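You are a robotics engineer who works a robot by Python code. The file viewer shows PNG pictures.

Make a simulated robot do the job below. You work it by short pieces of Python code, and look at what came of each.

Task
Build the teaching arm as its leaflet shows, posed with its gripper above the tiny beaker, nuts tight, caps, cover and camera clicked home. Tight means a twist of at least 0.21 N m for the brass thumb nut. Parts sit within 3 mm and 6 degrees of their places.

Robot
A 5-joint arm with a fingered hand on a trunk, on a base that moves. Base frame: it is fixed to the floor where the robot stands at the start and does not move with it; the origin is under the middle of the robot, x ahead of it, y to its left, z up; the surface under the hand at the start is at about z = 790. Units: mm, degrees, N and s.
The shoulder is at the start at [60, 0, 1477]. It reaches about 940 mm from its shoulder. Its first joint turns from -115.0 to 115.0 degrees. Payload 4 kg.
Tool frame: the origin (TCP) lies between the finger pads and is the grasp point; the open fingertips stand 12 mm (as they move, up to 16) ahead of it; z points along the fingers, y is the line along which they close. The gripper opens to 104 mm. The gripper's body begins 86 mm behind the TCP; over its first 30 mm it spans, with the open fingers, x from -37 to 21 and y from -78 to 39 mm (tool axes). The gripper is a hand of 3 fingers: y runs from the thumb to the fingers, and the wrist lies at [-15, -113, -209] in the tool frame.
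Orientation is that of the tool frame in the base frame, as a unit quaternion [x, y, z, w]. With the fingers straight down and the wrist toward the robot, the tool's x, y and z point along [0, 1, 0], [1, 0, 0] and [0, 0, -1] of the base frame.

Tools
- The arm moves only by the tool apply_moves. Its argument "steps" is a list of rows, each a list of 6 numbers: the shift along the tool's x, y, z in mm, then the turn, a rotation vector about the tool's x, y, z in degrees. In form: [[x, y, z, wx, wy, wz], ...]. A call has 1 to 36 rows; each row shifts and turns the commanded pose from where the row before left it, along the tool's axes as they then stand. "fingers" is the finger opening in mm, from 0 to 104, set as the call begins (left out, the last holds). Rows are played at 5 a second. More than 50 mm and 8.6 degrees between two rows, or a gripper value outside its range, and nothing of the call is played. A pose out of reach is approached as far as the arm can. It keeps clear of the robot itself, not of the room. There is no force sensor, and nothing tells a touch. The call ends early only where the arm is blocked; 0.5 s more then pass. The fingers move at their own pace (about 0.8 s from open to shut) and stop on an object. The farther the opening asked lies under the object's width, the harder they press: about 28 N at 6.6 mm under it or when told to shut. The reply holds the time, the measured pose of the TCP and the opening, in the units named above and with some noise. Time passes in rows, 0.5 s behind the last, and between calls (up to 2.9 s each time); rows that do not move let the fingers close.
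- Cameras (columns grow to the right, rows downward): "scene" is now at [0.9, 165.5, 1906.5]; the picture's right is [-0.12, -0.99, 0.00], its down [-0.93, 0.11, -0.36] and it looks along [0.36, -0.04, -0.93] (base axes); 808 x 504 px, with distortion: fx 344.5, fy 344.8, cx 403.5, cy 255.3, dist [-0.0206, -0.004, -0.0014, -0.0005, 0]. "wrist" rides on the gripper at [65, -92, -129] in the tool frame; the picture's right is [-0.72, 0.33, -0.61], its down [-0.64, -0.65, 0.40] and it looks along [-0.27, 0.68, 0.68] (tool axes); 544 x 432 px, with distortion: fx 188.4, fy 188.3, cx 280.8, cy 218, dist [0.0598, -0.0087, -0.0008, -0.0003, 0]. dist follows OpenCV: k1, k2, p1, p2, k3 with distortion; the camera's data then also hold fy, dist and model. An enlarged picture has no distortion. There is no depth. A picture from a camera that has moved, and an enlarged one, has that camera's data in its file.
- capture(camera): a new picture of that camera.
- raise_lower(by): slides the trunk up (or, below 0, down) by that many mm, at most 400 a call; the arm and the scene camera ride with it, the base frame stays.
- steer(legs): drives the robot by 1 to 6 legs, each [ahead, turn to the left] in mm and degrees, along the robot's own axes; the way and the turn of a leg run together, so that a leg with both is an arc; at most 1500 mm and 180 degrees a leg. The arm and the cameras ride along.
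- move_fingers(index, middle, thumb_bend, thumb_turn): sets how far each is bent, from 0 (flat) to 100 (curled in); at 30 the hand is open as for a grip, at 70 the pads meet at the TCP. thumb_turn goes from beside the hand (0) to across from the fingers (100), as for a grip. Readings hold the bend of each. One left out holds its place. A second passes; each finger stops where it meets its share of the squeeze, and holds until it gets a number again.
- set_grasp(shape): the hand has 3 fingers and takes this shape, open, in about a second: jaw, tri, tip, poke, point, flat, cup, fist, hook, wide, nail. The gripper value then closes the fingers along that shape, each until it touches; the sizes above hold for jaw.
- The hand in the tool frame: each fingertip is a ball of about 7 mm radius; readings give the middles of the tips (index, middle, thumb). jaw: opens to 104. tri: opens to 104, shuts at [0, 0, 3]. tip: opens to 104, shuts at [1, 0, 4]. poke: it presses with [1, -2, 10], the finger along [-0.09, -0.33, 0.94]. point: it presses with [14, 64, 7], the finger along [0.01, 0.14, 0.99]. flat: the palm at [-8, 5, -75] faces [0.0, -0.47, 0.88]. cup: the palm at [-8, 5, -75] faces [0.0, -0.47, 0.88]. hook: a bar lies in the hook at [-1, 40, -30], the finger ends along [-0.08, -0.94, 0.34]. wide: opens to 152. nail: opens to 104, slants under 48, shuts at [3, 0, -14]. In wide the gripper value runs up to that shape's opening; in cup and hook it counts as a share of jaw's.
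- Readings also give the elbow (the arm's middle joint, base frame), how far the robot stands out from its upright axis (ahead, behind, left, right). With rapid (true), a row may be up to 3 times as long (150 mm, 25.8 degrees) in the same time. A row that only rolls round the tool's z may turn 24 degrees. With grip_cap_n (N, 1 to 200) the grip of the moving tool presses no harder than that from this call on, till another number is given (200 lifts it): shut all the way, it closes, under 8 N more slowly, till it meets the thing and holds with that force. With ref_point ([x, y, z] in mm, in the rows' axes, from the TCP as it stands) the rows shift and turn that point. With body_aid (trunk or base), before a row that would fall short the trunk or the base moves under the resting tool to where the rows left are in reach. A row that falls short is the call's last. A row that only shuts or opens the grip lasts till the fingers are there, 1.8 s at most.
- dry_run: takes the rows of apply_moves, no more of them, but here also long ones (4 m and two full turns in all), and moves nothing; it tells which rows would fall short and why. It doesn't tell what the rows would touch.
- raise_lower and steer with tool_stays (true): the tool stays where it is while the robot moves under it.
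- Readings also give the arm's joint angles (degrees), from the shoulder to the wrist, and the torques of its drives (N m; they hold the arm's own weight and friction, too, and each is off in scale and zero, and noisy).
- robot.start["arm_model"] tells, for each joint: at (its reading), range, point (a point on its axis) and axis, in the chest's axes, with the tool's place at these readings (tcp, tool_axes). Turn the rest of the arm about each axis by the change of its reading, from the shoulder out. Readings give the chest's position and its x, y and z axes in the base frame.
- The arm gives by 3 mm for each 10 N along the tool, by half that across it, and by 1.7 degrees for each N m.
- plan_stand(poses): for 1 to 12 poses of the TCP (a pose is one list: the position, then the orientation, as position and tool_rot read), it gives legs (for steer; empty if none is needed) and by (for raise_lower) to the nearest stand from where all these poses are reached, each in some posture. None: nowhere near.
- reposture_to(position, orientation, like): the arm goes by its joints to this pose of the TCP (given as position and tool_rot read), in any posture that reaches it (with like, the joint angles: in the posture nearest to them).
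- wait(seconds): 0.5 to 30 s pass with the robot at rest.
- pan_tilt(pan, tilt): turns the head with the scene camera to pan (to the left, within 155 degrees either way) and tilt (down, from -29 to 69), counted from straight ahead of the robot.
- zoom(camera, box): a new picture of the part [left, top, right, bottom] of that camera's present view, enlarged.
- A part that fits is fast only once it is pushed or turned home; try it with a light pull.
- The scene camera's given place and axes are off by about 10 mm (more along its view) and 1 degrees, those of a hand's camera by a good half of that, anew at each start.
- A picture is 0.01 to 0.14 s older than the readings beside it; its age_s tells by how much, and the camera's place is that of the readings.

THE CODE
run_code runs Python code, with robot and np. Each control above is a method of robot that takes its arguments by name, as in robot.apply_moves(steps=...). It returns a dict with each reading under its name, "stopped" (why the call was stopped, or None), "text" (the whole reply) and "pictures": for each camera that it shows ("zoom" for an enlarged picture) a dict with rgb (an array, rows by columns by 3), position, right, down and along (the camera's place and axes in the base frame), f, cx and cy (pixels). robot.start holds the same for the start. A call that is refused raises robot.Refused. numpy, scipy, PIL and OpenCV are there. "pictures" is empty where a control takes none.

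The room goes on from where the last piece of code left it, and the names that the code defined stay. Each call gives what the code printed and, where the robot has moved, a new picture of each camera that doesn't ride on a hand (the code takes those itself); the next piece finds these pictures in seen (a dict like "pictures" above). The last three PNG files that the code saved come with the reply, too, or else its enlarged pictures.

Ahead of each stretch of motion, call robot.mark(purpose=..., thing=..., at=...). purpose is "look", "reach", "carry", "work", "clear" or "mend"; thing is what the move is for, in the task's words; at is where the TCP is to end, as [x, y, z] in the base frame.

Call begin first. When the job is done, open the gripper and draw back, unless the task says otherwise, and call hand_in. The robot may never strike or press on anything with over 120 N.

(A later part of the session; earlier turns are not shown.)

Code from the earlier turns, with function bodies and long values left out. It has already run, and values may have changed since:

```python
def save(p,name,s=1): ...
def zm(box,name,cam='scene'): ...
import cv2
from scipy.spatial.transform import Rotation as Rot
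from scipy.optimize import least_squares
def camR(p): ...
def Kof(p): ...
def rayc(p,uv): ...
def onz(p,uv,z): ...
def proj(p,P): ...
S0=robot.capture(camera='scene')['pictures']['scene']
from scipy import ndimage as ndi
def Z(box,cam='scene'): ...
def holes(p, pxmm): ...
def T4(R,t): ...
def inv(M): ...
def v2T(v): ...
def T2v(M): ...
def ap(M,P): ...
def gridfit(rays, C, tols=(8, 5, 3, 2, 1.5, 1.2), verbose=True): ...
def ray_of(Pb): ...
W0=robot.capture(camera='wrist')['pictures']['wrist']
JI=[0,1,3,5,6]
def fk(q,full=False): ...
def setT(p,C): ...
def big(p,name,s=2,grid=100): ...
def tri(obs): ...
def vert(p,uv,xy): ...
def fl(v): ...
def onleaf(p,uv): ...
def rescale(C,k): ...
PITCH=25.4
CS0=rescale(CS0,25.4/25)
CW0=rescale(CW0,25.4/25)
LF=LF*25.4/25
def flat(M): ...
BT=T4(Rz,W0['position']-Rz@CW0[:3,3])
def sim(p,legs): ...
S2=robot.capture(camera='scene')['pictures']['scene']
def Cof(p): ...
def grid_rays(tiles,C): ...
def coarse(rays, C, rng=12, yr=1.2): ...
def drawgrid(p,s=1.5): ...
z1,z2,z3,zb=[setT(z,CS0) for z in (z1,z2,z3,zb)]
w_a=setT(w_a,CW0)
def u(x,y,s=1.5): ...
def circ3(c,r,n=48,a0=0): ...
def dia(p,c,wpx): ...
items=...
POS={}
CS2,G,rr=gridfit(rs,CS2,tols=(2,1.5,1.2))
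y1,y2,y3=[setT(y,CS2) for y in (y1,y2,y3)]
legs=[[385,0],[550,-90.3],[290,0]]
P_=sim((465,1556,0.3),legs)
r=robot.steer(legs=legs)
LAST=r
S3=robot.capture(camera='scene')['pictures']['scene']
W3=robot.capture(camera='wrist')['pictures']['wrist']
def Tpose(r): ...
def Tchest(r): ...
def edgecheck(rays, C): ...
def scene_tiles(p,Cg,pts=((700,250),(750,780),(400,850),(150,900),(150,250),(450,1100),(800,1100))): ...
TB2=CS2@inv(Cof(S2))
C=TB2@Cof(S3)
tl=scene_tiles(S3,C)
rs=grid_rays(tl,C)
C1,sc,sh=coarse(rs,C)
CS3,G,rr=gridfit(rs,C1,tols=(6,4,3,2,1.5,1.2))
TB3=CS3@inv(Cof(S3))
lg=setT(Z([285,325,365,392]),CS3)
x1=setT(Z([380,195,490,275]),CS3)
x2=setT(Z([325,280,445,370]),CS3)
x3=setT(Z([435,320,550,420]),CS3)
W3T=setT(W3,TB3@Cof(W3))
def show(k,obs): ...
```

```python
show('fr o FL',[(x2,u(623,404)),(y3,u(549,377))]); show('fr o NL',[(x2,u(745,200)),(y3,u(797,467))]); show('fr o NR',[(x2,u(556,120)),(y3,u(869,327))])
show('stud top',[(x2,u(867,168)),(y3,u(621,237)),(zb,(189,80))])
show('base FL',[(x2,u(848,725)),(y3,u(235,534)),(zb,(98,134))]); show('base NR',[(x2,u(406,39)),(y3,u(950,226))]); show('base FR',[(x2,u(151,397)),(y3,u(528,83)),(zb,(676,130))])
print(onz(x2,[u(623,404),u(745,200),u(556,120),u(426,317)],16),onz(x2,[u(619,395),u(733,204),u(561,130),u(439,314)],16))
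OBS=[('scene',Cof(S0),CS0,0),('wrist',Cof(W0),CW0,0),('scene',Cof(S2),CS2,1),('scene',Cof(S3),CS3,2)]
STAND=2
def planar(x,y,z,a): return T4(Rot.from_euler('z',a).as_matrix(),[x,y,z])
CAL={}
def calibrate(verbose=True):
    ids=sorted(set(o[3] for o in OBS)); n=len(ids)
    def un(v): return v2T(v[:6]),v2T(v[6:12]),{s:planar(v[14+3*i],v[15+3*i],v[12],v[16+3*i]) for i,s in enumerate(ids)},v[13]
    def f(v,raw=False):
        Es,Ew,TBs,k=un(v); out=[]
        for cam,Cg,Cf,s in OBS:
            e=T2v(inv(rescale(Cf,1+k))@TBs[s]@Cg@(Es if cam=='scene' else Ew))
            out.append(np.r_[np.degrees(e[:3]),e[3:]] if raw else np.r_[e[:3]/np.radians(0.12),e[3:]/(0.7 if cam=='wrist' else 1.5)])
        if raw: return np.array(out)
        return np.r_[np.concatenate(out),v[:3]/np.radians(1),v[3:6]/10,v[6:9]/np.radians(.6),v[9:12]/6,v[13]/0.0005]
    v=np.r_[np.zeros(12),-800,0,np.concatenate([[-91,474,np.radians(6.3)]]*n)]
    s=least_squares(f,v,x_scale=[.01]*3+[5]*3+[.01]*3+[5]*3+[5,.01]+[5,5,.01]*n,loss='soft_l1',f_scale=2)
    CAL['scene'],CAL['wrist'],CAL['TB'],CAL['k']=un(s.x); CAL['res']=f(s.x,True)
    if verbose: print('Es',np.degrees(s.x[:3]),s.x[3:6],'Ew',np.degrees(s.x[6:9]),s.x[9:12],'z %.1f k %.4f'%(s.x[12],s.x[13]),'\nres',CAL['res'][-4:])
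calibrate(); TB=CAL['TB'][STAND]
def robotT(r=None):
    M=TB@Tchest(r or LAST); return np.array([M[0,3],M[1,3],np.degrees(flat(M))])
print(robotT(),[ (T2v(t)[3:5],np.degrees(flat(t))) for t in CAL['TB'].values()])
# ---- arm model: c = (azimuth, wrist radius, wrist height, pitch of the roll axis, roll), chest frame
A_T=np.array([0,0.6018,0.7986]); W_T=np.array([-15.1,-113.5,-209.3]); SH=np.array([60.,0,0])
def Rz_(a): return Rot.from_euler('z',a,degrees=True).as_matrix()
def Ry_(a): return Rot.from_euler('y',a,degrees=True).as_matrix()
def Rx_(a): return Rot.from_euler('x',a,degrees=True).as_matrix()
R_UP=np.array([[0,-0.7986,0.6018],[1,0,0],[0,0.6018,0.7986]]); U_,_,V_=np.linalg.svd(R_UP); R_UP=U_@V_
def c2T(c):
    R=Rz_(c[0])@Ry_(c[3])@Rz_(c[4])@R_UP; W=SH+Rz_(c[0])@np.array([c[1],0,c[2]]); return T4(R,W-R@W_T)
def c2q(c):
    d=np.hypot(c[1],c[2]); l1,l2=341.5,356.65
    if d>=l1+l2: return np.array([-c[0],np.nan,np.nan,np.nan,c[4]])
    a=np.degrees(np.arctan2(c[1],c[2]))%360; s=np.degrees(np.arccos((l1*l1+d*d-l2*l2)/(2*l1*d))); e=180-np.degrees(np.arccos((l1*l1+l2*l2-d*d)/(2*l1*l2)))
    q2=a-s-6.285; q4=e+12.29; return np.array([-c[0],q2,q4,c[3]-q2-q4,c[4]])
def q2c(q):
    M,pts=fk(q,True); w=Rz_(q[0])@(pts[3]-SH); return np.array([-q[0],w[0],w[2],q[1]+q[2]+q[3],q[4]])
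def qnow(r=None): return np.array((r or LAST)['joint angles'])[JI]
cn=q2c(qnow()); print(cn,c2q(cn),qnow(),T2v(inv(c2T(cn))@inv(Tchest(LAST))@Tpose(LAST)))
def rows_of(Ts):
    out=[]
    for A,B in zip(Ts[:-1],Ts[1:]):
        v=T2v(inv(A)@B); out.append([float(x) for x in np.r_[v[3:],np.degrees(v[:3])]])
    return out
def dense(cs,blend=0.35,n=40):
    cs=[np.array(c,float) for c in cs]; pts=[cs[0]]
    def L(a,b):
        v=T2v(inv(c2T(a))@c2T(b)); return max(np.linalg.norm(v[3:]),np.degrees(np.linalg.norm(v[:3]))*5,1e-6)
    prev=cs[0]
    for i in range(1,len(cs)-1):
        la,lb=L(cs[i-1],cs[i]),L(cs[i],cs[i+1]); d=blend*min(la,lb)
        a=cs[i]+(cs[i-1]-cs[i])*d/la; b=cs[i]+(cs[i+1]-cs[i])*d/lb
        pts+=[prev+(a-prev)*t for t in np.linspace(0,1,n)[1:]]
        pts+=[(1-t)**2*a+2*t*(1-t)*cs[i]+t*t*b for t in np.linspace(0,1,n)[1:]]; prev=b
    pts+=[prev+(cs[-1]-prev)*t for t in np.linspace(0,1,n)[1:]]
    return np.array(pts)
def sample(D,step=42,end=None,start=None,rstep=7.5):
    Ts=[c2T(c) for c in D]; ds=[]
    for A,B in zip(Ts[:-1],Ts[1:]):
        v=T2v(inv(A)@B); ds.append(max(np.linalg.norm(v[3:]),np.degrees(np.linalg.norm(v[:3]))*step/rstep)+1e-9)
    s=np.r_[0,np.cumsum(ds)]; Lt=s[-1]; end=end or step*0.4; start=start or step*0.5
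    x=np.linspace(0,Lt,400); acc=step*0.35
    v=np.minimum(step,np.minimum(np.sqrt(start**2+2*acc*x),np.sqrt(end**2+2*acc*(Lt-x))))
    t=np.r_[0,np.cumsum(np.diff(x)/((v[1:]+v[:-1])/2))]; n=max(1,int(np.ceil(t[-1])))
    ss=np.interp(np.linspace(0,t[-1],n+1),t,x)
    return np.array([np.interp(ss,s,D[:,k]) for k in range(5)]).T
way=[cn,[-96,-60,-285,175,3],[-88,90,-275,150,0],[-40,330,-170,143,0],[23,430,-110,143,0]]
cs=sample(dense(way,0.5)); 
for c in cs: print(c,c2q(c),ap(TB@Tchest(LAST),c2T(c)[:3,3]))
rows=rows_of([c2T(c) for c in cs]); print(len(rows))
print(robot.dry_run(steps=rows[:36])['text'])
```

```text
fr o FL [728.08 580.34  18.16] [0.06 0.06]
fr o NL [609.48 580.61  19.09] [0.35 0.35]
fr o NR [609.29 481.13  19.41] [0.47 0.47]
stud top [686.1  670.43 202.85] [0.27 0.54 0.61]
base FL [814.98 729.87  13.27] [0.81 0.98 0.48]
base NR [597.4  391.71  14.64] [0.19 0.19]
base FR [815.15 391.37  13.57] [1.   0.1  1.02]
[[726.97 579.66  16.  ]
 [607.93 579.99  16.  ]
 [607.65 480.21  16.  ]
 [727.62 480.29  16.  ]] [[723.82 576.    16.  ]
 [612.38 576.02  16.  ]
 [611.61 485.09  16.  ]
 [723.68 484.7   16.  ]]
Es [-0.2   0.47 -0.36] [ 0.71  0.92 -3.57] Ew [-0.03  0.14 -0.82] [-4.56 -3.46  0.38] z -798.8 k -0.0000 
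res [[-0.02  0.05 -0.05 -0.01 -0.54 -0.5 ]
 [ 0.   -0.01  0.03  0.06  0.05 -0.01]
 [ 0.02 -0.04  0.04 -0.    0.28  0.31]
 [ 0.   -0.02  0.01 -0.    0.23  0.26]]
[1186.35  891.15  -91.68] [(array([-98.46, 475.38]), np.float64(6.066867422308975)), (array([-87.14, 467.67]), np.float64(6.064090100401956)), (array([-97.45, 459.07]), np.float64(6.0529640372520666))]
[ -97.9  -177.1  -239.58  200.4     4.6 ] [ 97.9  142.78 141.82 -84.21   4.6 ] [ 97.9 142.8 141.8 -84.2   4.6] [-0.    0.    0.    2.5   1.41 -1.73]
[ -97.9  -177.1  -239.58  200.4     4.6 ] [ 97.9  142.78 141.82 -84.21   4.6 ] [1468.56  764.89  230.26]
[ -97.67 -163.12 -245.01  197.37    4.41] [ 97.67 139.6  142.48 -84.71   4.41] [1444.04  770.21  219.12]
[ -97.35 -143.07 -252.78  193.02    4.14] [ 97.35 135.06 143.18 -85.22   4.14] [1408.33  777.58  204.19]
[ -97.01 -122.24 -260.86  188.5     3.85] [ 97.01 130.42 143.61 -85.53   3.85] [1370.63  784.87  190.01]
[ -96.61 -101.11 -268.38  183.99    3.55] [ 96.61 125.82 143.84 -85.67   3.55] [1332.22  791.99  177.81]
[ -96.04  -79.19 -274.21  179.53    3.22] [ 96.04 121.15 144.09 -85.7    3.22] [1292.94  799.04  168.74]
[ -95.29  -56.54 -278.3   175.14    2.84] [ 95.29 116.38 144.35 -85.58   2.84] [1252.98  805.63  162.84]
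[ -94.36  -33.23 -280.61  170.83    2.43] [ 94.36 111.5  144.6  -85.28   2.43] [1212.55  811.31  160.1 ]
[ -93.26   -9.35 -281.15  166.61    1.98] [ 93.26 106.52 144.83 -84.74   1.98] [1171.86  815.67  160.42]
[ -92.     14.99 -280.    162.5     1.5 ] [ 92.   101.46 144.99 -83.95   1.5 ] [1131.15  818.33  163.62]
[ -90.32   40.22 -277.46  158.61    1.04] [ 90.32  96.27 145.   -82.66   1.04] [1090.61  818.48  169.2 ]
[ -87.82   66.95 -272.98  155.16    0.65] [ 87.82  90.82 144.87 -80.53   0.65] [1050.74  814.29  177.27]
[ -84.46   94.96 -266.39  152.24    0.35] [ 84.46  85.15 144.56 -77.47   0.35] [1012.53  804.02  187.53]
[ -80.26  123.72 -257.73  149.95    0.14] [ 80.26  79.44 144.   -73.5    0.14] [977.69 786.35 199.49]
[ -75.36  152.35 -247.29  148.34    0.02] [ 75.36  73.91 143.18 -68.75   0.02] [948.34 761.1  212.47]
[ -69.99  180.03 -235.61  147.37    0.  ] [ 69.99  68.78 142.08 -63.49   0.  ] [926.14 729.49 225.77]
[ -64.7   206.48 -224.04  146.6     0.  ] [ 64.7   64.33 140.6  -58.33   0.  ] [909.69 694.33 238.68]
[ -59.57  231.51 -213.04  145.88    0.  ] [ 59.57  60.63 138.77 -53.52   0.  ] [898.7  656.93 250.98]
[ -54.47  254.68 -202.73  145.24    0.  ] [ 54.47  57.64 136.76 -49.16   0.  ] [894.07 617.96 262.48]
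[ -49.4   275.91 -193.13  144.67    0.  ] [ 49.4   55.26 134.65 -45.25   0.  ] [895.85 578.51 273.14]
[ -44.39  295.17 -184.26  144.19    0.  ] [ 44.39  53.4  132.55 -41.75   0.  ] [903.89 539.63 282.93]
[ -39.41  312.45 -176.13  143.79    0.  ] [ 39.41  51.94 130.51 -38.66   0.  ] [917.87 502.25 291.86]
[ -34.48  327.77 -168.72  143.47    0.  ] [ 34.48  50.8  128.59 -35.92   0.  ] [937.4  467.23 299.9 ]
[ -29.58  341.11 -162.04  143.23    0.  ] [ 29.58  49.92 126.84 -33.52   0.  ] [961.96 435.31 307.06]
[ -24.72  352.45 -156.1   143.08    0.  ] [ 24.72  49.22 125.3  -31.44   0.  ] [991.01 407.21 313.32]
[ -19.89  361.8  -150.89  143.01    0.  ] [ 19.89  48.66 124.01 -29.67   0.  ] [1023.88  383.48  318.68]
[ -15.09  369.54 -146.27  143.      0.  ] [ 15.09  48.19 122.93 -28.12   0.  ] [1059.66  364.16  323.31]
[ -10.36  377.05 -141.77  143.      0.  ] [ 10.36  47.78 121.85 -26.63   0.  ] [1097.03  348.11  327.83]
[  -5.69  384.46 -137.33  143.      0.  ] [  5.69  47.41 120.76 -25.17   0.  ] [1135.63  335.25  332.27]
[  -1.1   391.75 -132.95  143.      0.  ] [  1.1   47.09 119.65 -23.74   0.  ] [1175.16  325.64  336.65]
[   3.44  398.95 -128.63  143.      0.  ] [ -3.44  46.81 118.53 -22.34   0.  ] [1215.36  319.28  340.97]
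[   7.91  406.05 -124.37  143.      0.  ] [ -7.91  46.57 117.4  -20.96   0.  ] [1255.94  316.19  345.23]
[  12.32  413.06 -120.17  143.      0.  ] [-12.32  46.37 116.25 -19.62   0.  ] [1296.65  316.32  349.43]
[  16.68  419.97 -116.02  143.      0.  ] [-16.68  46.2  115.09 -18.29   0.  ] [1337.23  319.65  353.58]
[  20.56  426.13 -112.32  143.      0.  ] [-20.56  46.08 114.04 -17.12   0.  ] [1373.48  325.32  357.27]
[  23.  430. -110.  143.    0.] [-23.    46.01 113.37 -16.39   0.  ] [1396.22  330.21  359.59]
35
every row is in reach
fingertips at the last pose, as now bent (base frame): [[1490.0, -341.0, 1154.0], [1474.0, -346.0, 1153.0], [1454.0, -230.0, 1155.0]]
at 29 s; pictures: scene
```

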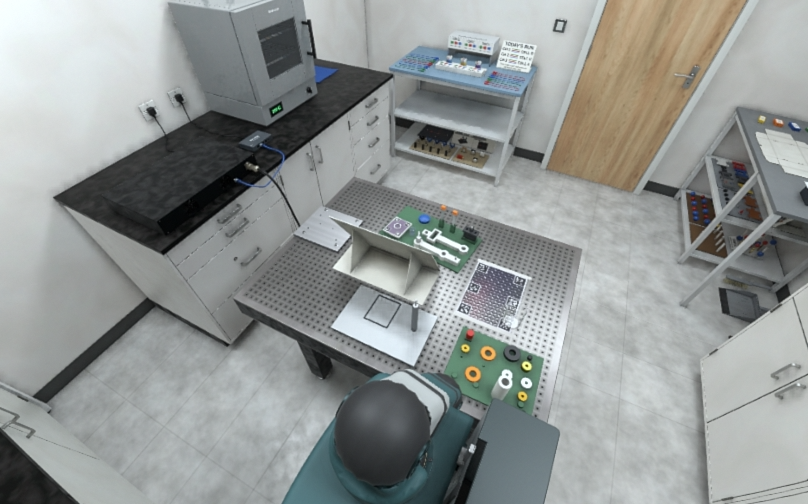

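```python
def mark(purpose,thing,pT): robot.mark(purpose=purpose,thing=thing,at=[float(x) for x in ap(inv(TB),pT).round()])
def brief(r):
    print('t',r['clock'],'stopped',r['stopped'],'gap',r['finger_gap'],'q',qnow(r),'tips',r['fingertips'],'bend',r['bend'],{k:r[k] for k in r if k not in BASEKEYS})
BASEKEYS=set(LAST.keys())-{'cut short'}
mark('reach','marker plate',[238,375,33])
LAST=robot.apply_moves(steps=rows,fingers=60); brief(LAST)
CC=cs[-1].copy()
print(q2c(qnow()),CC,T2v(inv(c2T(CC))@inv(Tchest(LAST))@Tpose(LAST)))
def solve_legs(p,goal,form):
    def f(v): 
        e=sim(p,form(v))[-1]-goal; e[2]=(e[2]+180)%360-180; return e
    return f
p=robotT(); goal=np.array([872,612,-180.])
s=least_squares(solve_legs(p,goal,lambda v:[[v[0],v[1]],[v[2],0]]),[450,-88,20]); legs=[[s.x[0],s.x[1]],[s.x[2],0]]; print(p,legs,s.fun)
```

```text
t 36.4 stopped None gap 59.0 q [-22.9  46.1 113.5 -16.7   0.1] tips [[5.7, 37.1, 3.9], [-11.1, 36.5, 3.7], [0.2, -38.4, 2.8]] bend [47.0, 47.0, 47.0, 100.0] {"joints allow a turn about the tool's z of": [0.0, 0.0]}
[  22.9   429.08 -110.87  142.9     0.1 ] [  23.  430. -110.  143.    0.] [-0.    0.    0.   -1.66 -0.59  1.77]
[1185.94  890.21  -91.68] [[np.float64(441.8087900408566), np.float64(-88.31747354648499)], [np.float64(27.443828523554366), 0]] [0. 0. 0.]
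at 36 s; pictures: scene
```

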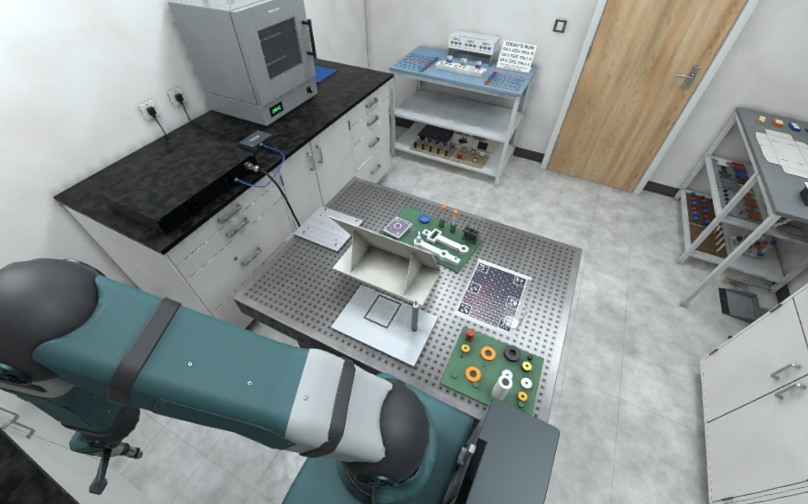

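```python
mark('reach','marker plate',[310,410,358])
LAST=robot.steer(legs=[[float(a),float(b)] for a,b in legs]); brief(LAST); print(robotT())
LAST=robot.pan_tilt(pan=0,tilt=62); print(robotT())
STAND=3
def loc_scene(new=True):
    global TB
    p=robot.capture(camera='scene')['pictures']['scene']; C=TB@Cof(p)@CAL['scene']
    tl=scene_tiles(p,C,pts=((700,250),(750,780),(400,850),(100,900),(150,200),(450,1100),(800,1100),(50,500),(450,100))); rs=grid_rays(tl,C); C1,sc,sh=coarse(rs,C)
    Cf,G,rr=gridfit(rs,C1,tols=(5,3,2,1.5,1.2)); print('shift',sh,'score %.2f'%sc,edgecheck(rs,Cf))
    return p,Cf
S4,CS4=loc_scene()
W4=robot.capture(camera='wrist')['pictures']['wrist']; save(W4,'a.png',2)
```

```text
t 41.5 stopped None gap 59.0 q [-23.   46.1 113.4 -16.6   0. ] tips [[5.7, 37.1, 3.9], [-11.1, 36.5, 3.7], [0.2, -38.4, 2.8]] bend [47.0, 47.0, 47.0, 100.0] {'cut short': 'leg 1'}
[ 876.4   611.51 -179.51]
[ 874.69  611.53 -179.52]
grid 539 of 1127 rms mm 0.27
shift [-1.89  2.27] score 1.00 {'near': (25, 0), 'far': (5, 0), 'right': (15, 0), 'left': (29, 0)}
at 43 s; pictures: scene, a.png
```

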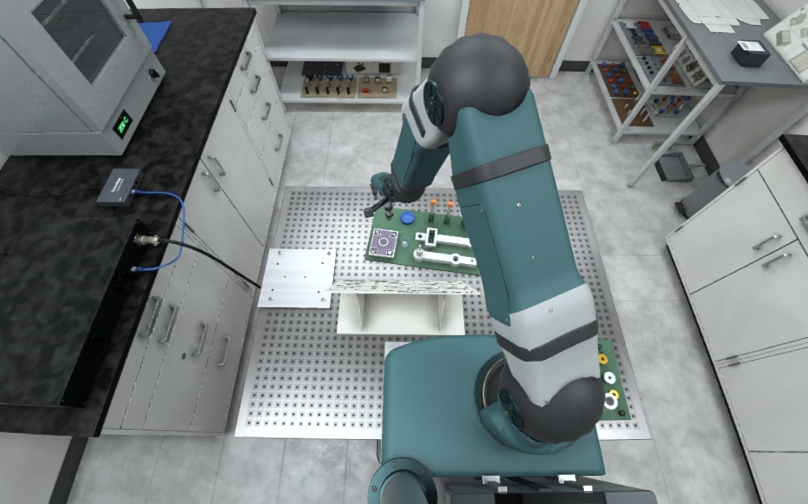

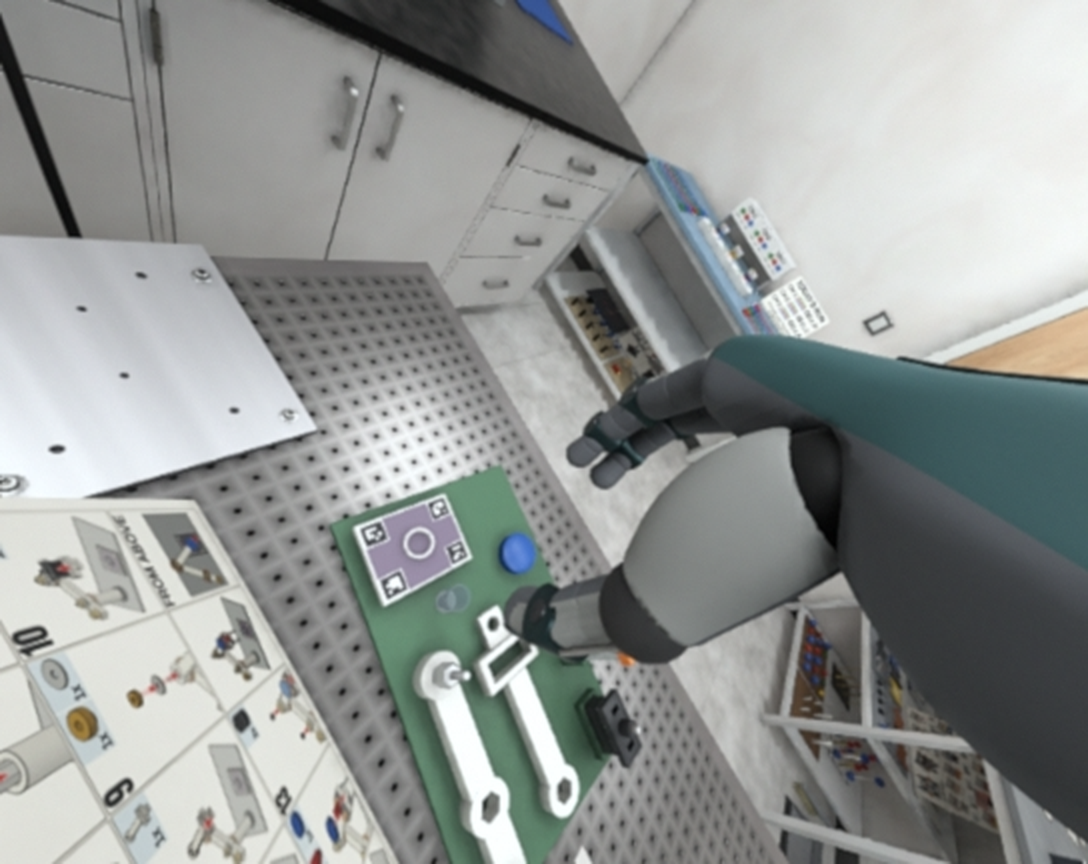

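```python
OBS.append(('scene',Cof(S4),CS4,STAND)); calibrate(); TB=CAL['TB'][STAND]
OCC=[(585,825,387,733),(583,826,824,1131),(365,572,228,654),(270,560,-60,210),(260,560,770,1020)]
def on_table(P):
    ok=(P[:,0]>-10)&(P[:,0]<848)&(P[:,1]>-10)&(P[:,1]<1153)
    for a,b,c,d in OCC: ok&=~((P[:,0]>a)&(P[:,0]<b)&(P[:,1]>c)&(P[:,1]<d))
    q=(P[:,:2]-np.array([356.6,720.9]))@Rz_(-8)[:2,:2]; ok&=~((q[:,0]<4)&(q[:,0]>-245)&(q[:,1]<4)&(q[:,1]>-425))
    return ok
def holes_rect(t,C,res=0.7):
    # find the holes in the picture warped onto the table's plane
    p=setT(t,C); h,w=t['rgb'].shape[:2]
    uu=np.array([(x,y) for x in np.linspace(0,w-1,12) for y in np.linspace(0,h-1,10)]); d=rayc(p,uu)@C[:3,:3].T; dn=d/np.linalg.norm(d,axis=1)[:,None]
    P=onz(p,uu,0)[dn[:,2]<-0.35]
    if len(P)<3: return np.zeros((0,3))
    lo=np.maximum(P[:,:2].min(0),[-20,-20]); hi=np.minimum(P[:,:2].max(0),[860,1165])
    if (hi-lo).min()<30: return np.zeros((0,3))
    K,_=Kof(p); Rt=inv(C)[:3]; H=K@Rt[:,[0,1,3]]@np.array([[res,0,lo[0]],[0,res,lo[1]],[0,0,1]])
    sz=tuple(int(v) for v in (hi-lo)/res); g=cv2.cvtColor(t['rgb'],cv2.COLOR_RGB2GRAY).astype(np.float32)
    im=cv2.warpPerspective(g,H,sz,flags=cv2.INTER_LINEAR|cv2.WARP_INVERSE_MAP,borderValue=-1000); valid=ndi.minimum_filter(im,int(11/res))>=0
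    g=np.log(np.maximum(im,0)+25); s=2.0/res
    L=cv2.GaussianBlur(g,(0,0),s*1.6)-cv2.GaussianBlur(g,(0,0),s*0.8); mx=ndi.maximum_filter(L,int(10/res)|1)
    ys,xs=np.where((L==mx)&(L>0.1)&valid); k=(xs>1)&(ys>1)&(xs<sz[0]-2)&(ys<sz[1]-2); xs,ys=xs[k],ys[k]
    dx=(L[ys,xs+1]-L[ys,xs-1])/2/(2*L[ys,xs]-L[ys,xs+1]-L[ys,xs-1]+1e-9); dy=(L[ys+1,xs]-L[ys-1,xs])/2/(2*L[ys,xs]-L[ys+1,xs]-L[ys-1,xs]+1e-9)
    P=np.c_[lo[0]+(xs+dx)*res,lo[1]+(ys+dy)*res,0*xs]; P=P[on_table(P)]
    X=ap(inv(C),P); X=X[(X[:,2]>0)&(np.linalg.norm(X,axis=1)<C[2,3]/0.35)]; return X/X[:,2:3]
WB=[[x,y,x+190,y+150] for x in (0,177,354) for y in (0,141,282)]
def loc_wrist(add=True,verbose=True):
    global TB
    p=robot.capture(camera='wrist')['pictures']['wrist']; C=TB@Cof(p)@CAL['wrist']; rs=[]; Cg=[Cof(p)]
    for b in WB:
        uu=np.array([(x,y) for x in np.linspace(b[0],b[2],6) for y in np.linspace(b[1],b[3],6)]); d=rayc(p,uu)@C[:3,:3].T; dn=d/np.linalg.norm(d,axis=1)[:,None]
        ok=(dn[:,2]<-0.35)&on_table(onz(setT(p,C),uu,0))&~((uu[:,0]>360)&(uu[:,1]>180))
        if ok.sum()<3: continue
        t=Z(b,'wrist'); rs.append(holes_rect(t,C)); Cg.append(Cof(t))
    rs=np.vstack(rs); C1,sc,sh=coarse(rs,C,yr=0.8)
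    Cf,G,rr=gridfit(rs,C1,tols=(5,3,2,1.5,1.2,1.0),verbose=verbose)
    e=T2v(inv(C)@Cf)
    if verbose: print('shift',sh,'score %.2f'%sc,'cam moved by',Cf[:3,3]-C[:3,3],np.degrees(C[:3,:3]@e[:3]),'span',G.min(0)[:2],G.max(0)[:2])
    if add: OBS.append(('wrist',Cof(p),Cf,STAND))
    return setT(p,Cf),Cf
W4T,CW4=loc_wrist(); calibrate(); TB=CAL['TB'][STAND]
save(Z([50,245,140,316],'wrist'),'a.png',2)
ft=setT(Z([240,190,350,330],'wrist'),CW4); save(ft,'b.png',2)
print(ft['rgb'].shape)
```

```text
Es [-0.2   0.45 -0.38] [ 0.75  0.8  -3.3 ] Ew [-0.03  0.15 -0.84] [-4.72 -3.55  0.38] z -798.7 k -0.0000 
res [[ 0.   -0.01  0.03  0.06  0.05 -0.  ]
 [ 0.02 -0.05  0.04 -0.01  0.32  0.36]
 [-0.   -0.02  0.02 -0.    0.28  0.31]
 [ 0.01  0.02 -0.01  0.   -0.13 -0.25]]
grid 320 of 370 rms mm 0.21
shift [-5.24  9.96] score 1.70 cam moved by [-4.09  8.84  0.22] [ 0.06  0.09 -0.06] span [0. 0.] [ 355.6 1016. ]
Es [-0.2   0.37 -0.5 ] [-2.2   3.74 -2.47] Ew [ 0.01  0.2  -0.97] [-3.33 -0.7   3.55] z -796.5 k -0.0000 
res [[ 0.02 -0.03  0.03 -0.01  0.53  0.59]
 [-0.   -0.    0.   -0.01  0.48  0.54]
 [ 0.01  0.02  0.02  1.21  0.21 -0.6 ]
 [-0.03 -0.    0.   -0.31 -0.09  0.34]]
(435, 544, 3)
at 43 s; pictures: a.png, b.png
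```

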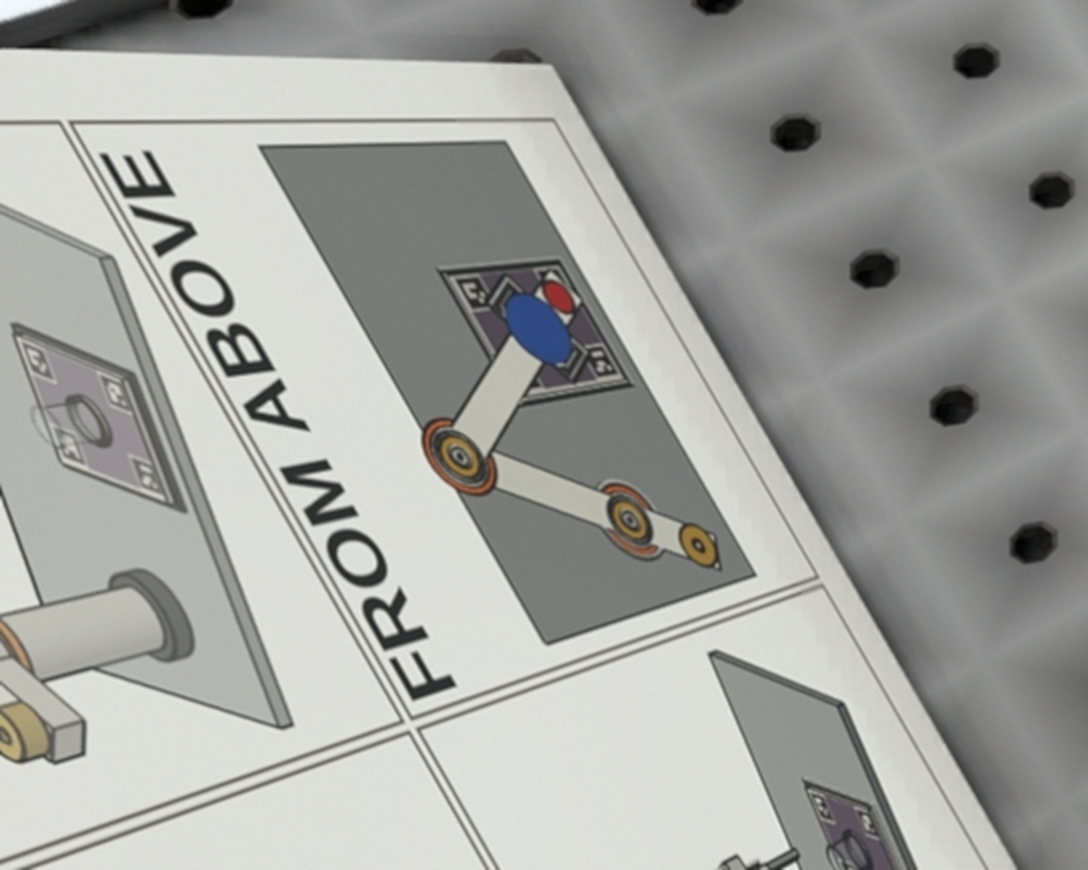

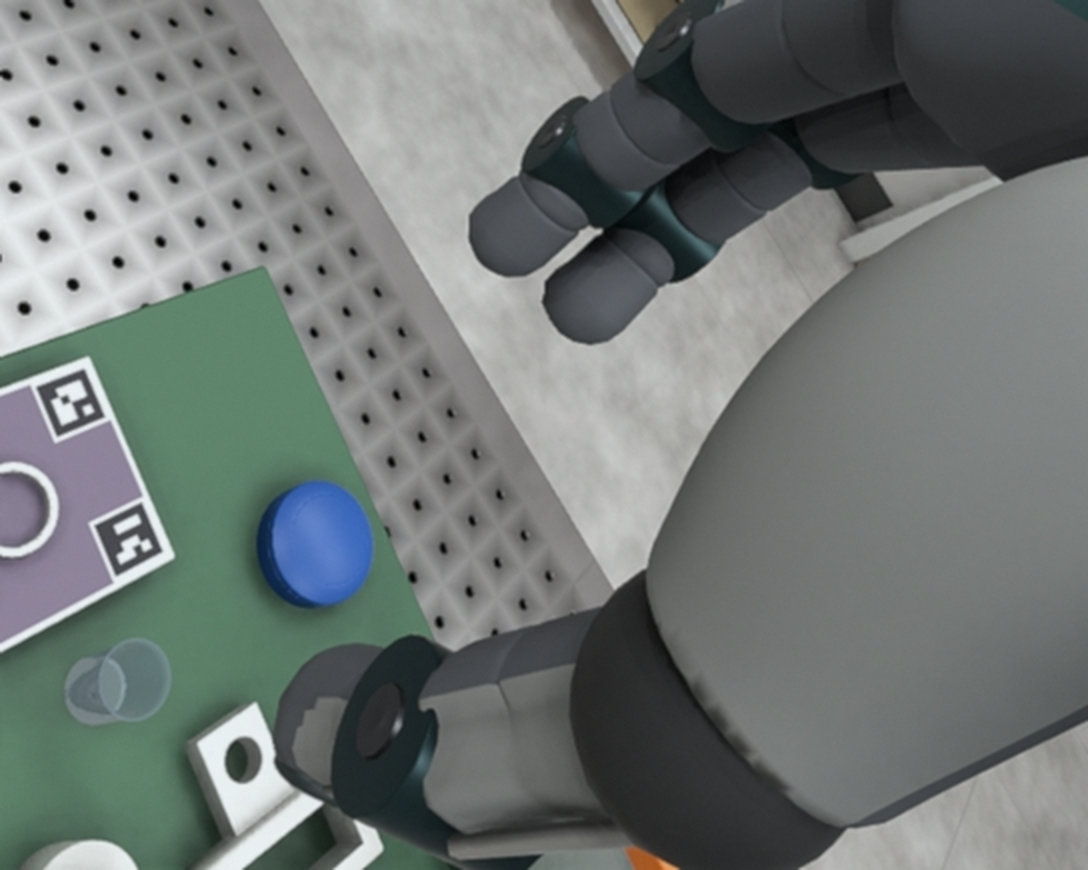

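```python
XG=np.mean([T2v(inv(Tpose(robot.start))@Cof(W0)),T2v(inv(Tpose(LAST))@Cof(W4))],0); print(T2v(inv(Tpose(robot.start))@Cof(W0)),T2v(inv(Tpose(LAST))@Cof(W4)))
XG=v2T(XG)   # the wrist camera as given, in the tool frame
def ov(p,curves=(),pts=(),s=2,name=None,col=(255,0,0)):
    im=cv2.resize(p['rgb'],None,fx=s,fy=s,interpolation=cv2.INTER_CUBIC)
    cols=[(255,0,0),(0,255,0),(255,255,0),(0,255,255),(255,0,255),(255,128,0)]
    for i,c in enumerate(curves):
        for q in (proj(p,np.array(c))+.5)*s-.5:
            if abs(q).max()<5000: cv2.circle(im,tuple((q*16).round().astype(int).tolist()),14,cols[i%6],-1,cv2.LINE_AA,4)
    for P in pts:
        q=(proj(p,P)+.5)*s-.5; cv2.drawMarker(im,tuple(q.round().astype(int).tolist()),col,cv2.MARKER_CROSS,12,1)
    if name: save(im,name)
    return im
def ball(c,eye,r=7,n=40):
    d=np.array(c)-eye; d/=np.linalg.norm(d); a=np.cross(d,[0.3,0.5,0.8]); a/=np.linalg.norm(a); b=np.cross(d,a); t=np.linspace(0,2*np.pi,n,endpoint=False)
    return np.array(c)+r*(np.cos(t)[:,None]*a+np.sin(t)[:,None]*b)
X=XG@CAL['wrist']; ftl=setT(ft,X)
ov(ftl,[ball(c,X[:3,3]) for c in LAST['fingertips']],LAST['fingertips'],name='a.png')
W0z=setT(W0,X); ov(W0z,[ball(c,X[:3,3]) for c in robot.start['fingertips']],name='b.png',s=2.5)
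```

```text
[  -0.68    0.84    2.35   63.38  -92.58 -129.19] [  -0.68    0.84    2.35   65.58  -92.3  -128.13]
at 43 s; pictures: a.png, b.png
```

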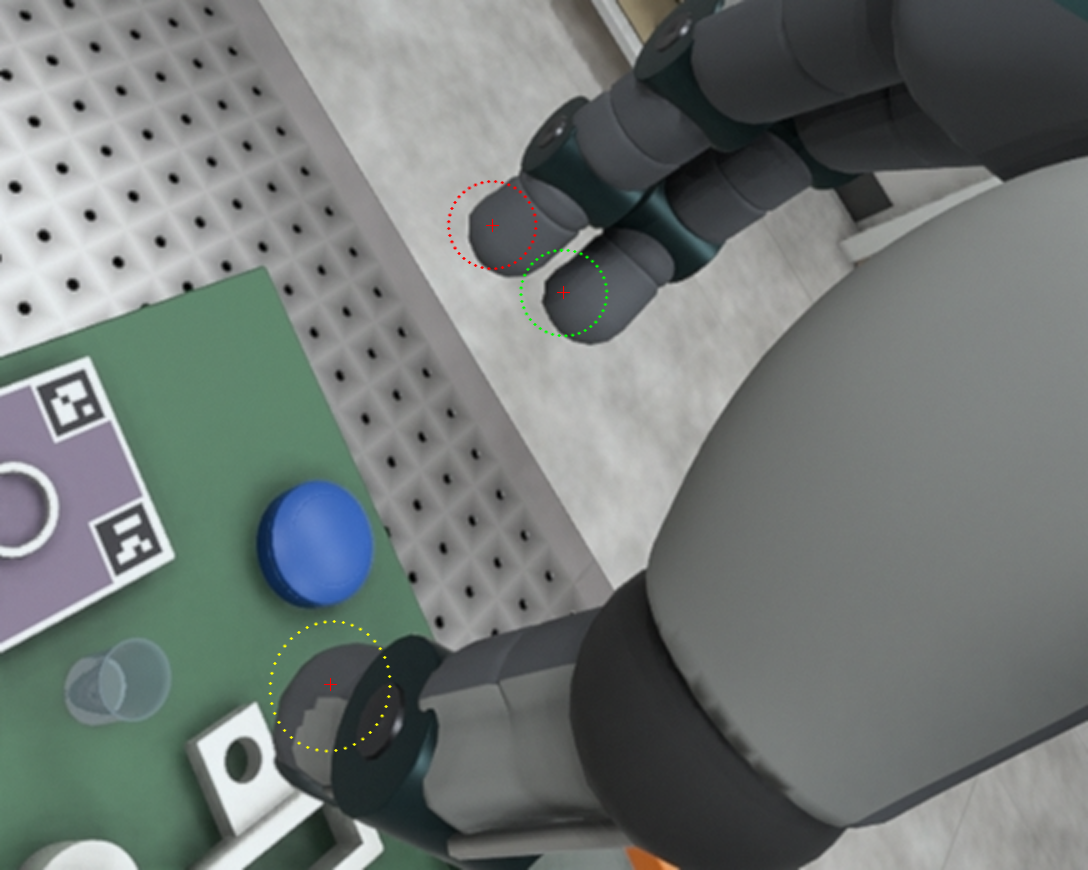

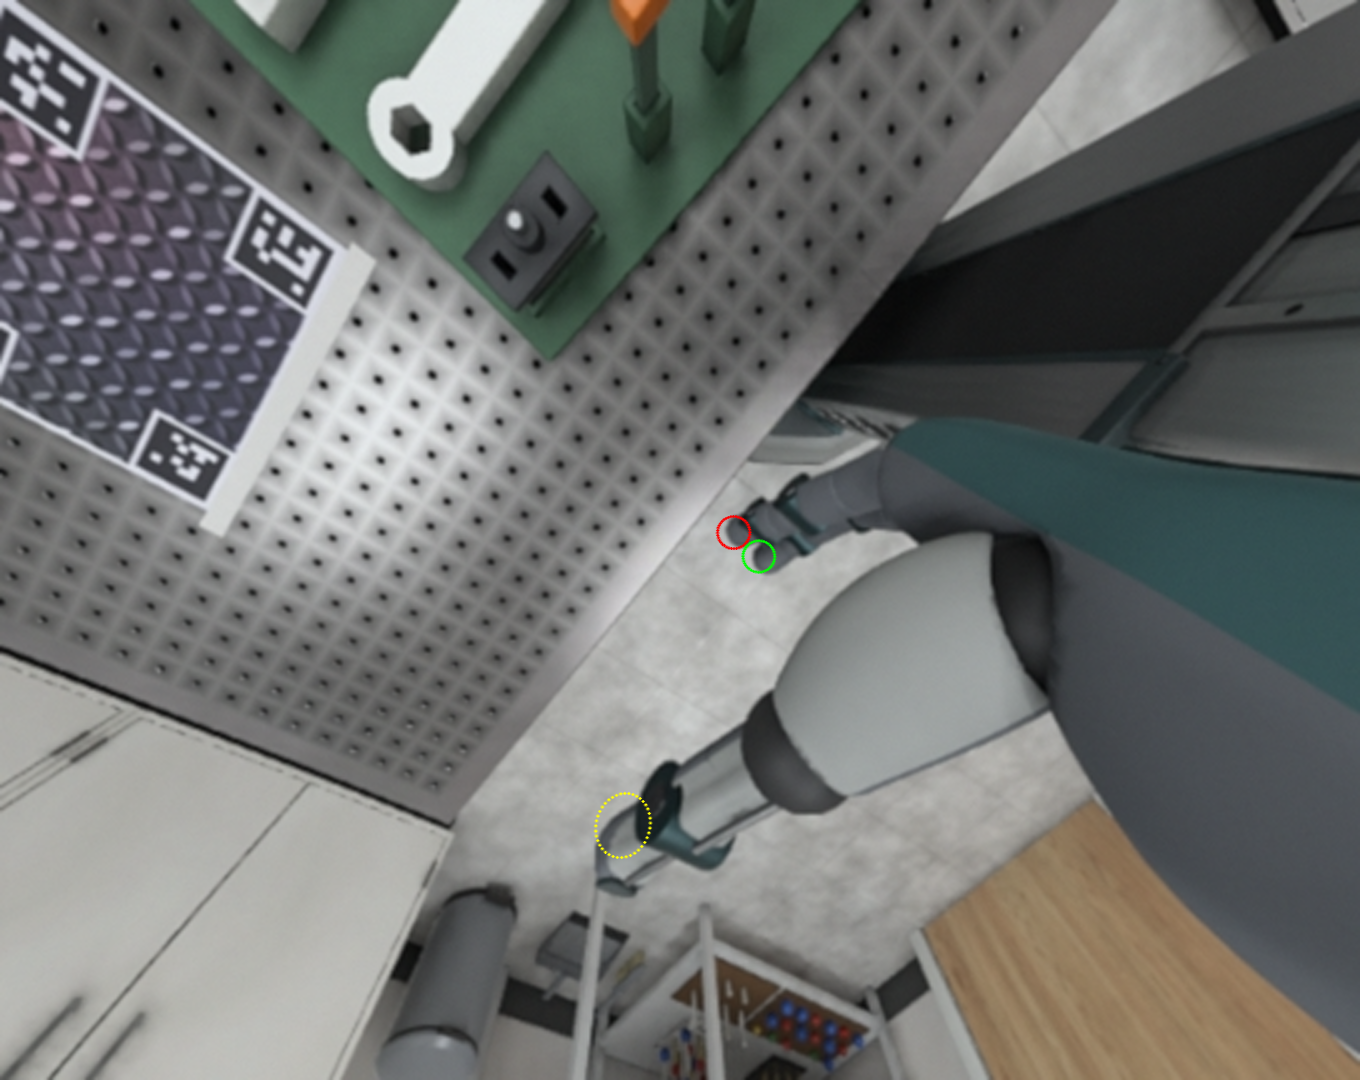

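```python
sz=setT(Z([355,170,425,225]),CS4)
Tt=CW4@inv(X); tipsT=ap(Tt,LAST['fingertips'])
ov(sz,[ball(c,CS4[:3,3]) for c in tipsT],[CW4[:3,3]],s=1.5,name='a.png')
```

```text
at 43 s; pictures: a.png
```

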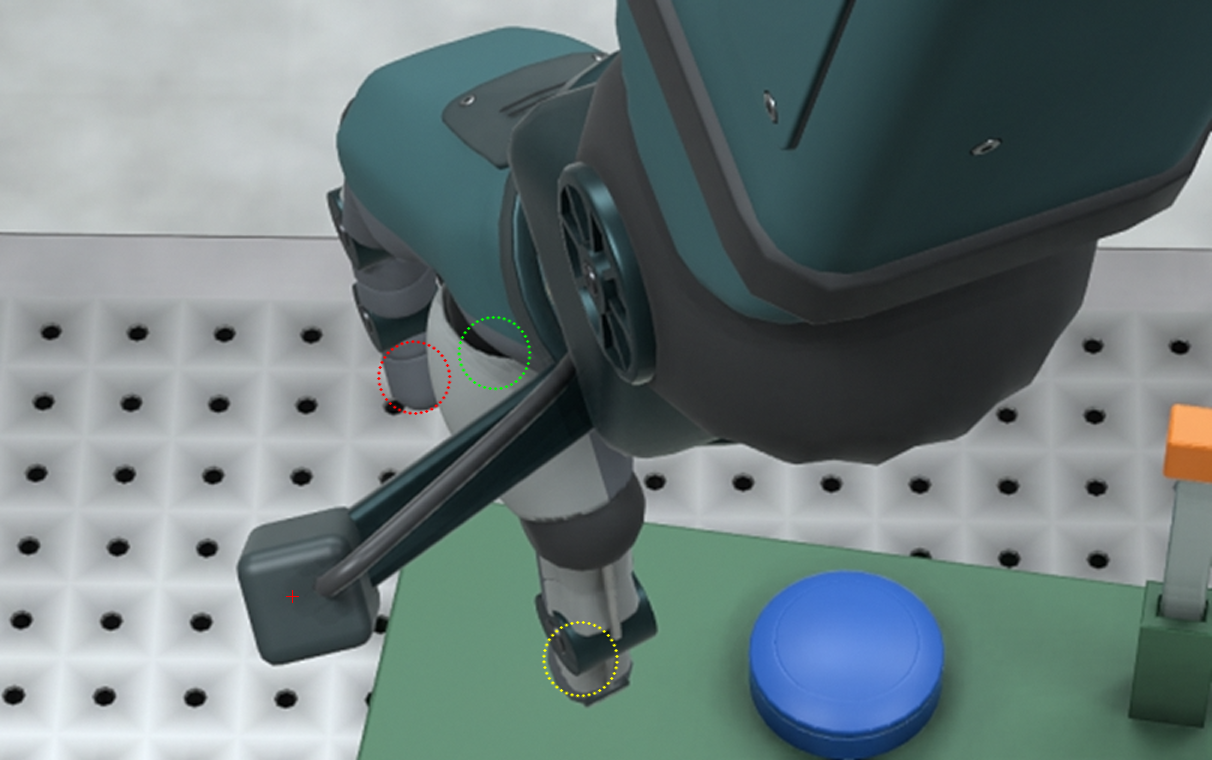

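```python
XG[:3,3]=[64.8,-92.3,-128.8]
TIPOBS=[(np.array(LAST['fingertips'][i]),rayc(ft,u(*uv,2))[0],None) for i,uv in enumerate([(516,228),(591,295),(340,712)])]
TIPOBS+=[(np.array(LAST['fingertips'][i]),rayc(sz,u(*uv))[0],inv(CS4)@CW4) for i,uv in ((0,(419,372)),(2,(588,668)))]
def calibrate(verbose=True):
    ids=sorted(set(o[3] for o in OBS)); n=len(ids)
    def un(v): return v2T(v[:6]),v2T(v[6:12]),{s:planar(v[14+3*i],v[15+3*i],v[12],v[16+3*i]) for i,s in enumerate(ids)},v[13]
    def f(v,raw=False):
        Es,Ew,TBs,k=un(v); out=[]
        for cam,Cg,Cf,s in OBS:
            e=T2v(inv(rescale(Cf,1+k))@TBs[s]@Cg@(Es if cam=='scene' else Ew))
            out.append(np.r_[np.degrees(e[:3]),e[3:]] if raw else np.r_[e[:3]/np.radians(0.15),e[3:]/(1.0 if cam=='wrist' else 2.0)])
        tp=[]; Xi=inv(XG@Ew)
        for P,ray,M in TIPOBS:
            Pc=ap(Xi if M is None else M@Xi,P); d=ray/np.linalg.norm(ray); tp.append(Pc-d*(Pc@d))
        if raw: return np.array(out),np.array(tp)
        return np.r_[np.concatenate(out),np.concatenate(tp)/0.6,v[:3]/np.radians(1),v[3:6]/10,v[6:9]/np.radians(.6),v[9:12]/6,v[13]/0.0005]
    v=np.r_[np.zeros(12),-800,0,np.concatenate([[-91,474,np.radians(6.3)]]*n)]
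    if 'v' in CAL: v[:min(len(v),len(CAL['v']))]=CAL['v'][:len(v)]
    s=least_squares(f,v,x_scale=[.01]*3+[5]*3+[.01]*3+[5]*3+[5,.01]+[5,5,.01]*n,loss='soft_l1',f_scale=2); CAL['v']=s.x
    CAL['scene'],CAL['wrist'],CAL['TB'],CAL['k']=un(s.x); CAL['res'],CAL['tipres']=f(s.x,True)
    if verbose: print('Es',np.degrees(s.x[:3]),s.x[3:6],'Ew',np.degrees(s.x[6:9]),s.x[9:12],'z %.1f k %.4f'%(s.x[12],s.x[13]),'\nres',CAL['res'][-3:])
calibrate(); TB=CAL['TB'][STAND]; X=XG@CAL['wrist']; print(CAL['tipres'],CAL['res'])
R_DOWN=np.array([[0,1,0],[1,0,0],[0,0,-1.]])   # tool y toward azimuth 0
def T2c(M,hint=None):
    a=M[:3,:3]@A_T; W=ap(M,W_T)-SH
    th=np.degrees(np.arctan2(a[1],a[0]))
    if np.hypot(W[0],W[1])>np.hypot(a[0],a[1])*300: th=np.degrees(np.arctan2(W[1],W[0]))
    ref=hint[0] if hint is not None else 0
    th=(th-ref+90)%180-90+ref
    w=Rz_(-th)@W; al=Rz_(-th)@a; pitch=np.degrees(np.arctan2(al[0],al[2]))%360
    Rr=Ry_(-pitch)@Rz_(-th)@M[:3,:3]@R_UP.T
    return np.array([th,w[0],w[2],pitch,np.degrees(np.arctan2(Rr[1,0],Rr[0,0]))])
def pose_for(P,Rrel=R_DOWN,ref=(0,0,0),TC=None):
    # tool pose (table frame) with the point ref (tool frame) at P, turned about the vertical so that the arm can take it
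    TC=TCH if TC is None else TC
    Pc=ap(inv(TC),P)-SH; a=Rrel@A_T; al=np.arctan2(a[1],a[0]); w=Rrel@(np.array(ref,float)-W_T); l=-np.sin(al)*w[0]+np.cos(al)*w[1]
    psi=np.arctan2(Pc[1],Pc[0])-np.arcsin(l/np.hypot(Pc[0],Pc[1]))-al; R=Rz_(np.degrees(psi))@Rrel
    return TC@T4(R,Pc+SH-R@np.array(ref,float))
def cof(M,TC=None,hint=None): return T2c(inv(TCH if TC is None else TC)@M,hint)
def yaw_of(M): return np.degrees(np.arctan2(M[1,1],M[0,1]))%360
def tool_seen(Cf): return Cf@inv(X)
def sync(Cf=None):
    # chest pose that makes the commanded pose agree with what the wrist camera sees (position), level otherwise
    global TCH
    M=TB@Tchest(LAST); TCH=planar(*M[:3,3],flat(M))
    if Cf is not None:
        Ts=tool_seen(Cf); Tm=TCH@c2T(CC); e=Ts@inv(Tm); TCH[:3,3]+=Ts[:3,3]-Tm[:3,3]
        print('sync shift',Ts[:3,3]-Tm[:3,3],'rot',np.degrees(T2v(e)[:3]))
sync(CW4); print(TCH,robotT())
Mp=pose_for([237.7,374.6,36],ref=(-1.5,0,0)); Mq=pose_for([668.5,530.4,30],ref=(-1.5,0,0))
print(yaw_of(Mp),yaw_of(Mq),yaw_of(Mq)-yaw_of(Mp),cof(Mp),c2q(cof(Mp)),cof(Mq),c2q(cof(Mq)))
```

```text
Es [-0.2   0.36 -0.51] [-4.6   5.25  5.17] Ew [-0.    0.17 -1.  ] [-5.93 -0.44 11.43] z -789.2 k 0.0000 
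res [[-0.   -0.    0.   -0.    0.15  0.17]
 [ 0.01  0.01  0.01  0.37  1.67 -1.07]
 [-0.04 -0.03 -0.04  0.1  -0.16  0.49]]
[[-0.7  -0.1   0.04]
 [-0.87  0.45  0.05]
 [ 0.81  0.33 -0.07]
 [ 0.07  0.07  0.02]
 [-0.15 -2.16 -0.24]] [[-0.02  0.01 -0.02 -0.18 -2.45  0.45]
 [ 0.02 -0.04  0.02  0.46  0.34 -0.05]
 [ 0.02 -0.03  0.03 -0.    0.2   0.22]
 [-0.   -0.    0.   -0.    0.15  0.17]
 [ 0.01  0.01  0.01  0.37  1.67 -1.07]
 [-0.04 -0.03 -0.04  0.1  -0.16  0.49]]
sync shift [-0.22  0.49 -0.58] rot [0.08 0.05 0.04]
[[ -1.     0.01   0.   874.82]
 [ -0.01  -1.    -0.   620.51]
 [ -0.     0.     1.   686.62]
 [  0.     0.     0.     1.  ]] [ 875.04  620.02 -179.7 ]
201.80917684167855 206.9908627960056 5.181685954327037 [  21.51  513.56 -441.32  143.     -0.  ] [-21.51 109.98  40.49  -7.47  -0.  ] [  26.69   57.64 -447.32  143.     -0.  ] [-26.69 115.13 111.84 -83.97  -0.  ]
at 43 s; pictures: none, as the robot has not moved
```

```python
def rect(c,yaw,a,b,n=14):
    t=np.linspace(-1,1,n); e=np.r_[np.c_[t*a/2,0*t+b/2],np.c_[t*a/2,0*t-b/2],np.c_[0*t+a/2,t*b/2],np.c_[0*t-a/2,t*b/2]]
    return np.c_[e@Rz_(yaw)[:2,:2].T+np.array(c[:2]),np.full(len(e),c[2])]
pz=setT(Z([165,240,255,312],'wrist'),CW4)
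ov(pz,[rect([237.7,374.6,25.5],-8,108.5,90.5),circ3([237.7,374.6,31],19),circ3([236.1,451.3,44.6],15),circ3([236.1,451.3,7],13)],name='a.png')
for d in (0,10,15,20,25):
    TC=TCH@T4(np.eye(3),[d,0,0]); Mp=pose_for([237.7,374.6,36],ref=(-1.5,0,0),TC=TC); Mq=pose_for([668.5,530.4,30],ref=(-1.5,0,0),TC=TC); print(d,yaw_of(Mq)-yaw_of(Mp))
def capsules(c,TC=None):
    TC=TCH if TC is None else TC
    q=c2q(c); M=TC@c2T(c); el=SH+Rz_(c[0])@(341.5*np.array([np.sin(np.radians(q[1]+6.285)),0,np.cos(np.radians(q[1]+6.285))]))
    el=ap(TC,el); W=ap(M,W_T)
    return [('upper',ap(TC,SH),el,65),('fore',el,W,55),('wrist',W,ap(M,[-10,-45,-115]),50),('palm',ap(M,[-5,-35,-100]),ap(M,[-5,15,-75]),35),('cam',ap(M,[10,-85,-160]),ap(M,[68,-95,-135]),25)]
def leafpts():
    s,t=np.meshgrid(np.linspace(0,1,30),np.linspace(0,1,20)); s=s.ravel()[:,None]; t=t.ravel()[:,None]
    return LF[0]+s*(LF[1]-LF[0])+t*(LF[3]-LF[0])
OBST={'leaflet':leafpts(),'post':np.array([[686.2,670.3,z] for z in range(10,204,8)]),'bigbeaker':np.vstack([circ3([490,997,z],38,12) for z in (30,60,100)]),
 'pins':np.array([[x,y,z] for x,y in((130,551.6),(139,611)) for z in range(40,138,12)]),'tube':np.vstack([circ3([780.5,1014.4,z],20,8) for z in (40,80,118)])}
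def clearance(cs,TC=None):
    best={}
    for c in cs:
        for n,a,b,r in capsules(c,TC):
            for k,P in OBST.items():
                t=np.clip((P-a)@(b-a)/((b-a)@(b-a)),0,1); d=np.linalg.norm(P-a-t[:,None]*(b-a),axis=1).min()-r
                if k not in best or d<best[k][0]: best[k]=(round(d),n)
    return {k:v for k,v in best.items() if v[0]<120}
print(clearance([cof(Mp,TC)],TC),clearance([cof(Mq,TC)],TC))
```

```text
0 5.181685954327037
10 6.425976246476523
15 7.109072532016228
20 7.836908566341862
25 8.612868115563685
{'leaflet': (79, 'cam')} {'leaflet': (106, 'fore'), 'post': (49, 'wrist')}
at 43 s; pictures: a.png
```

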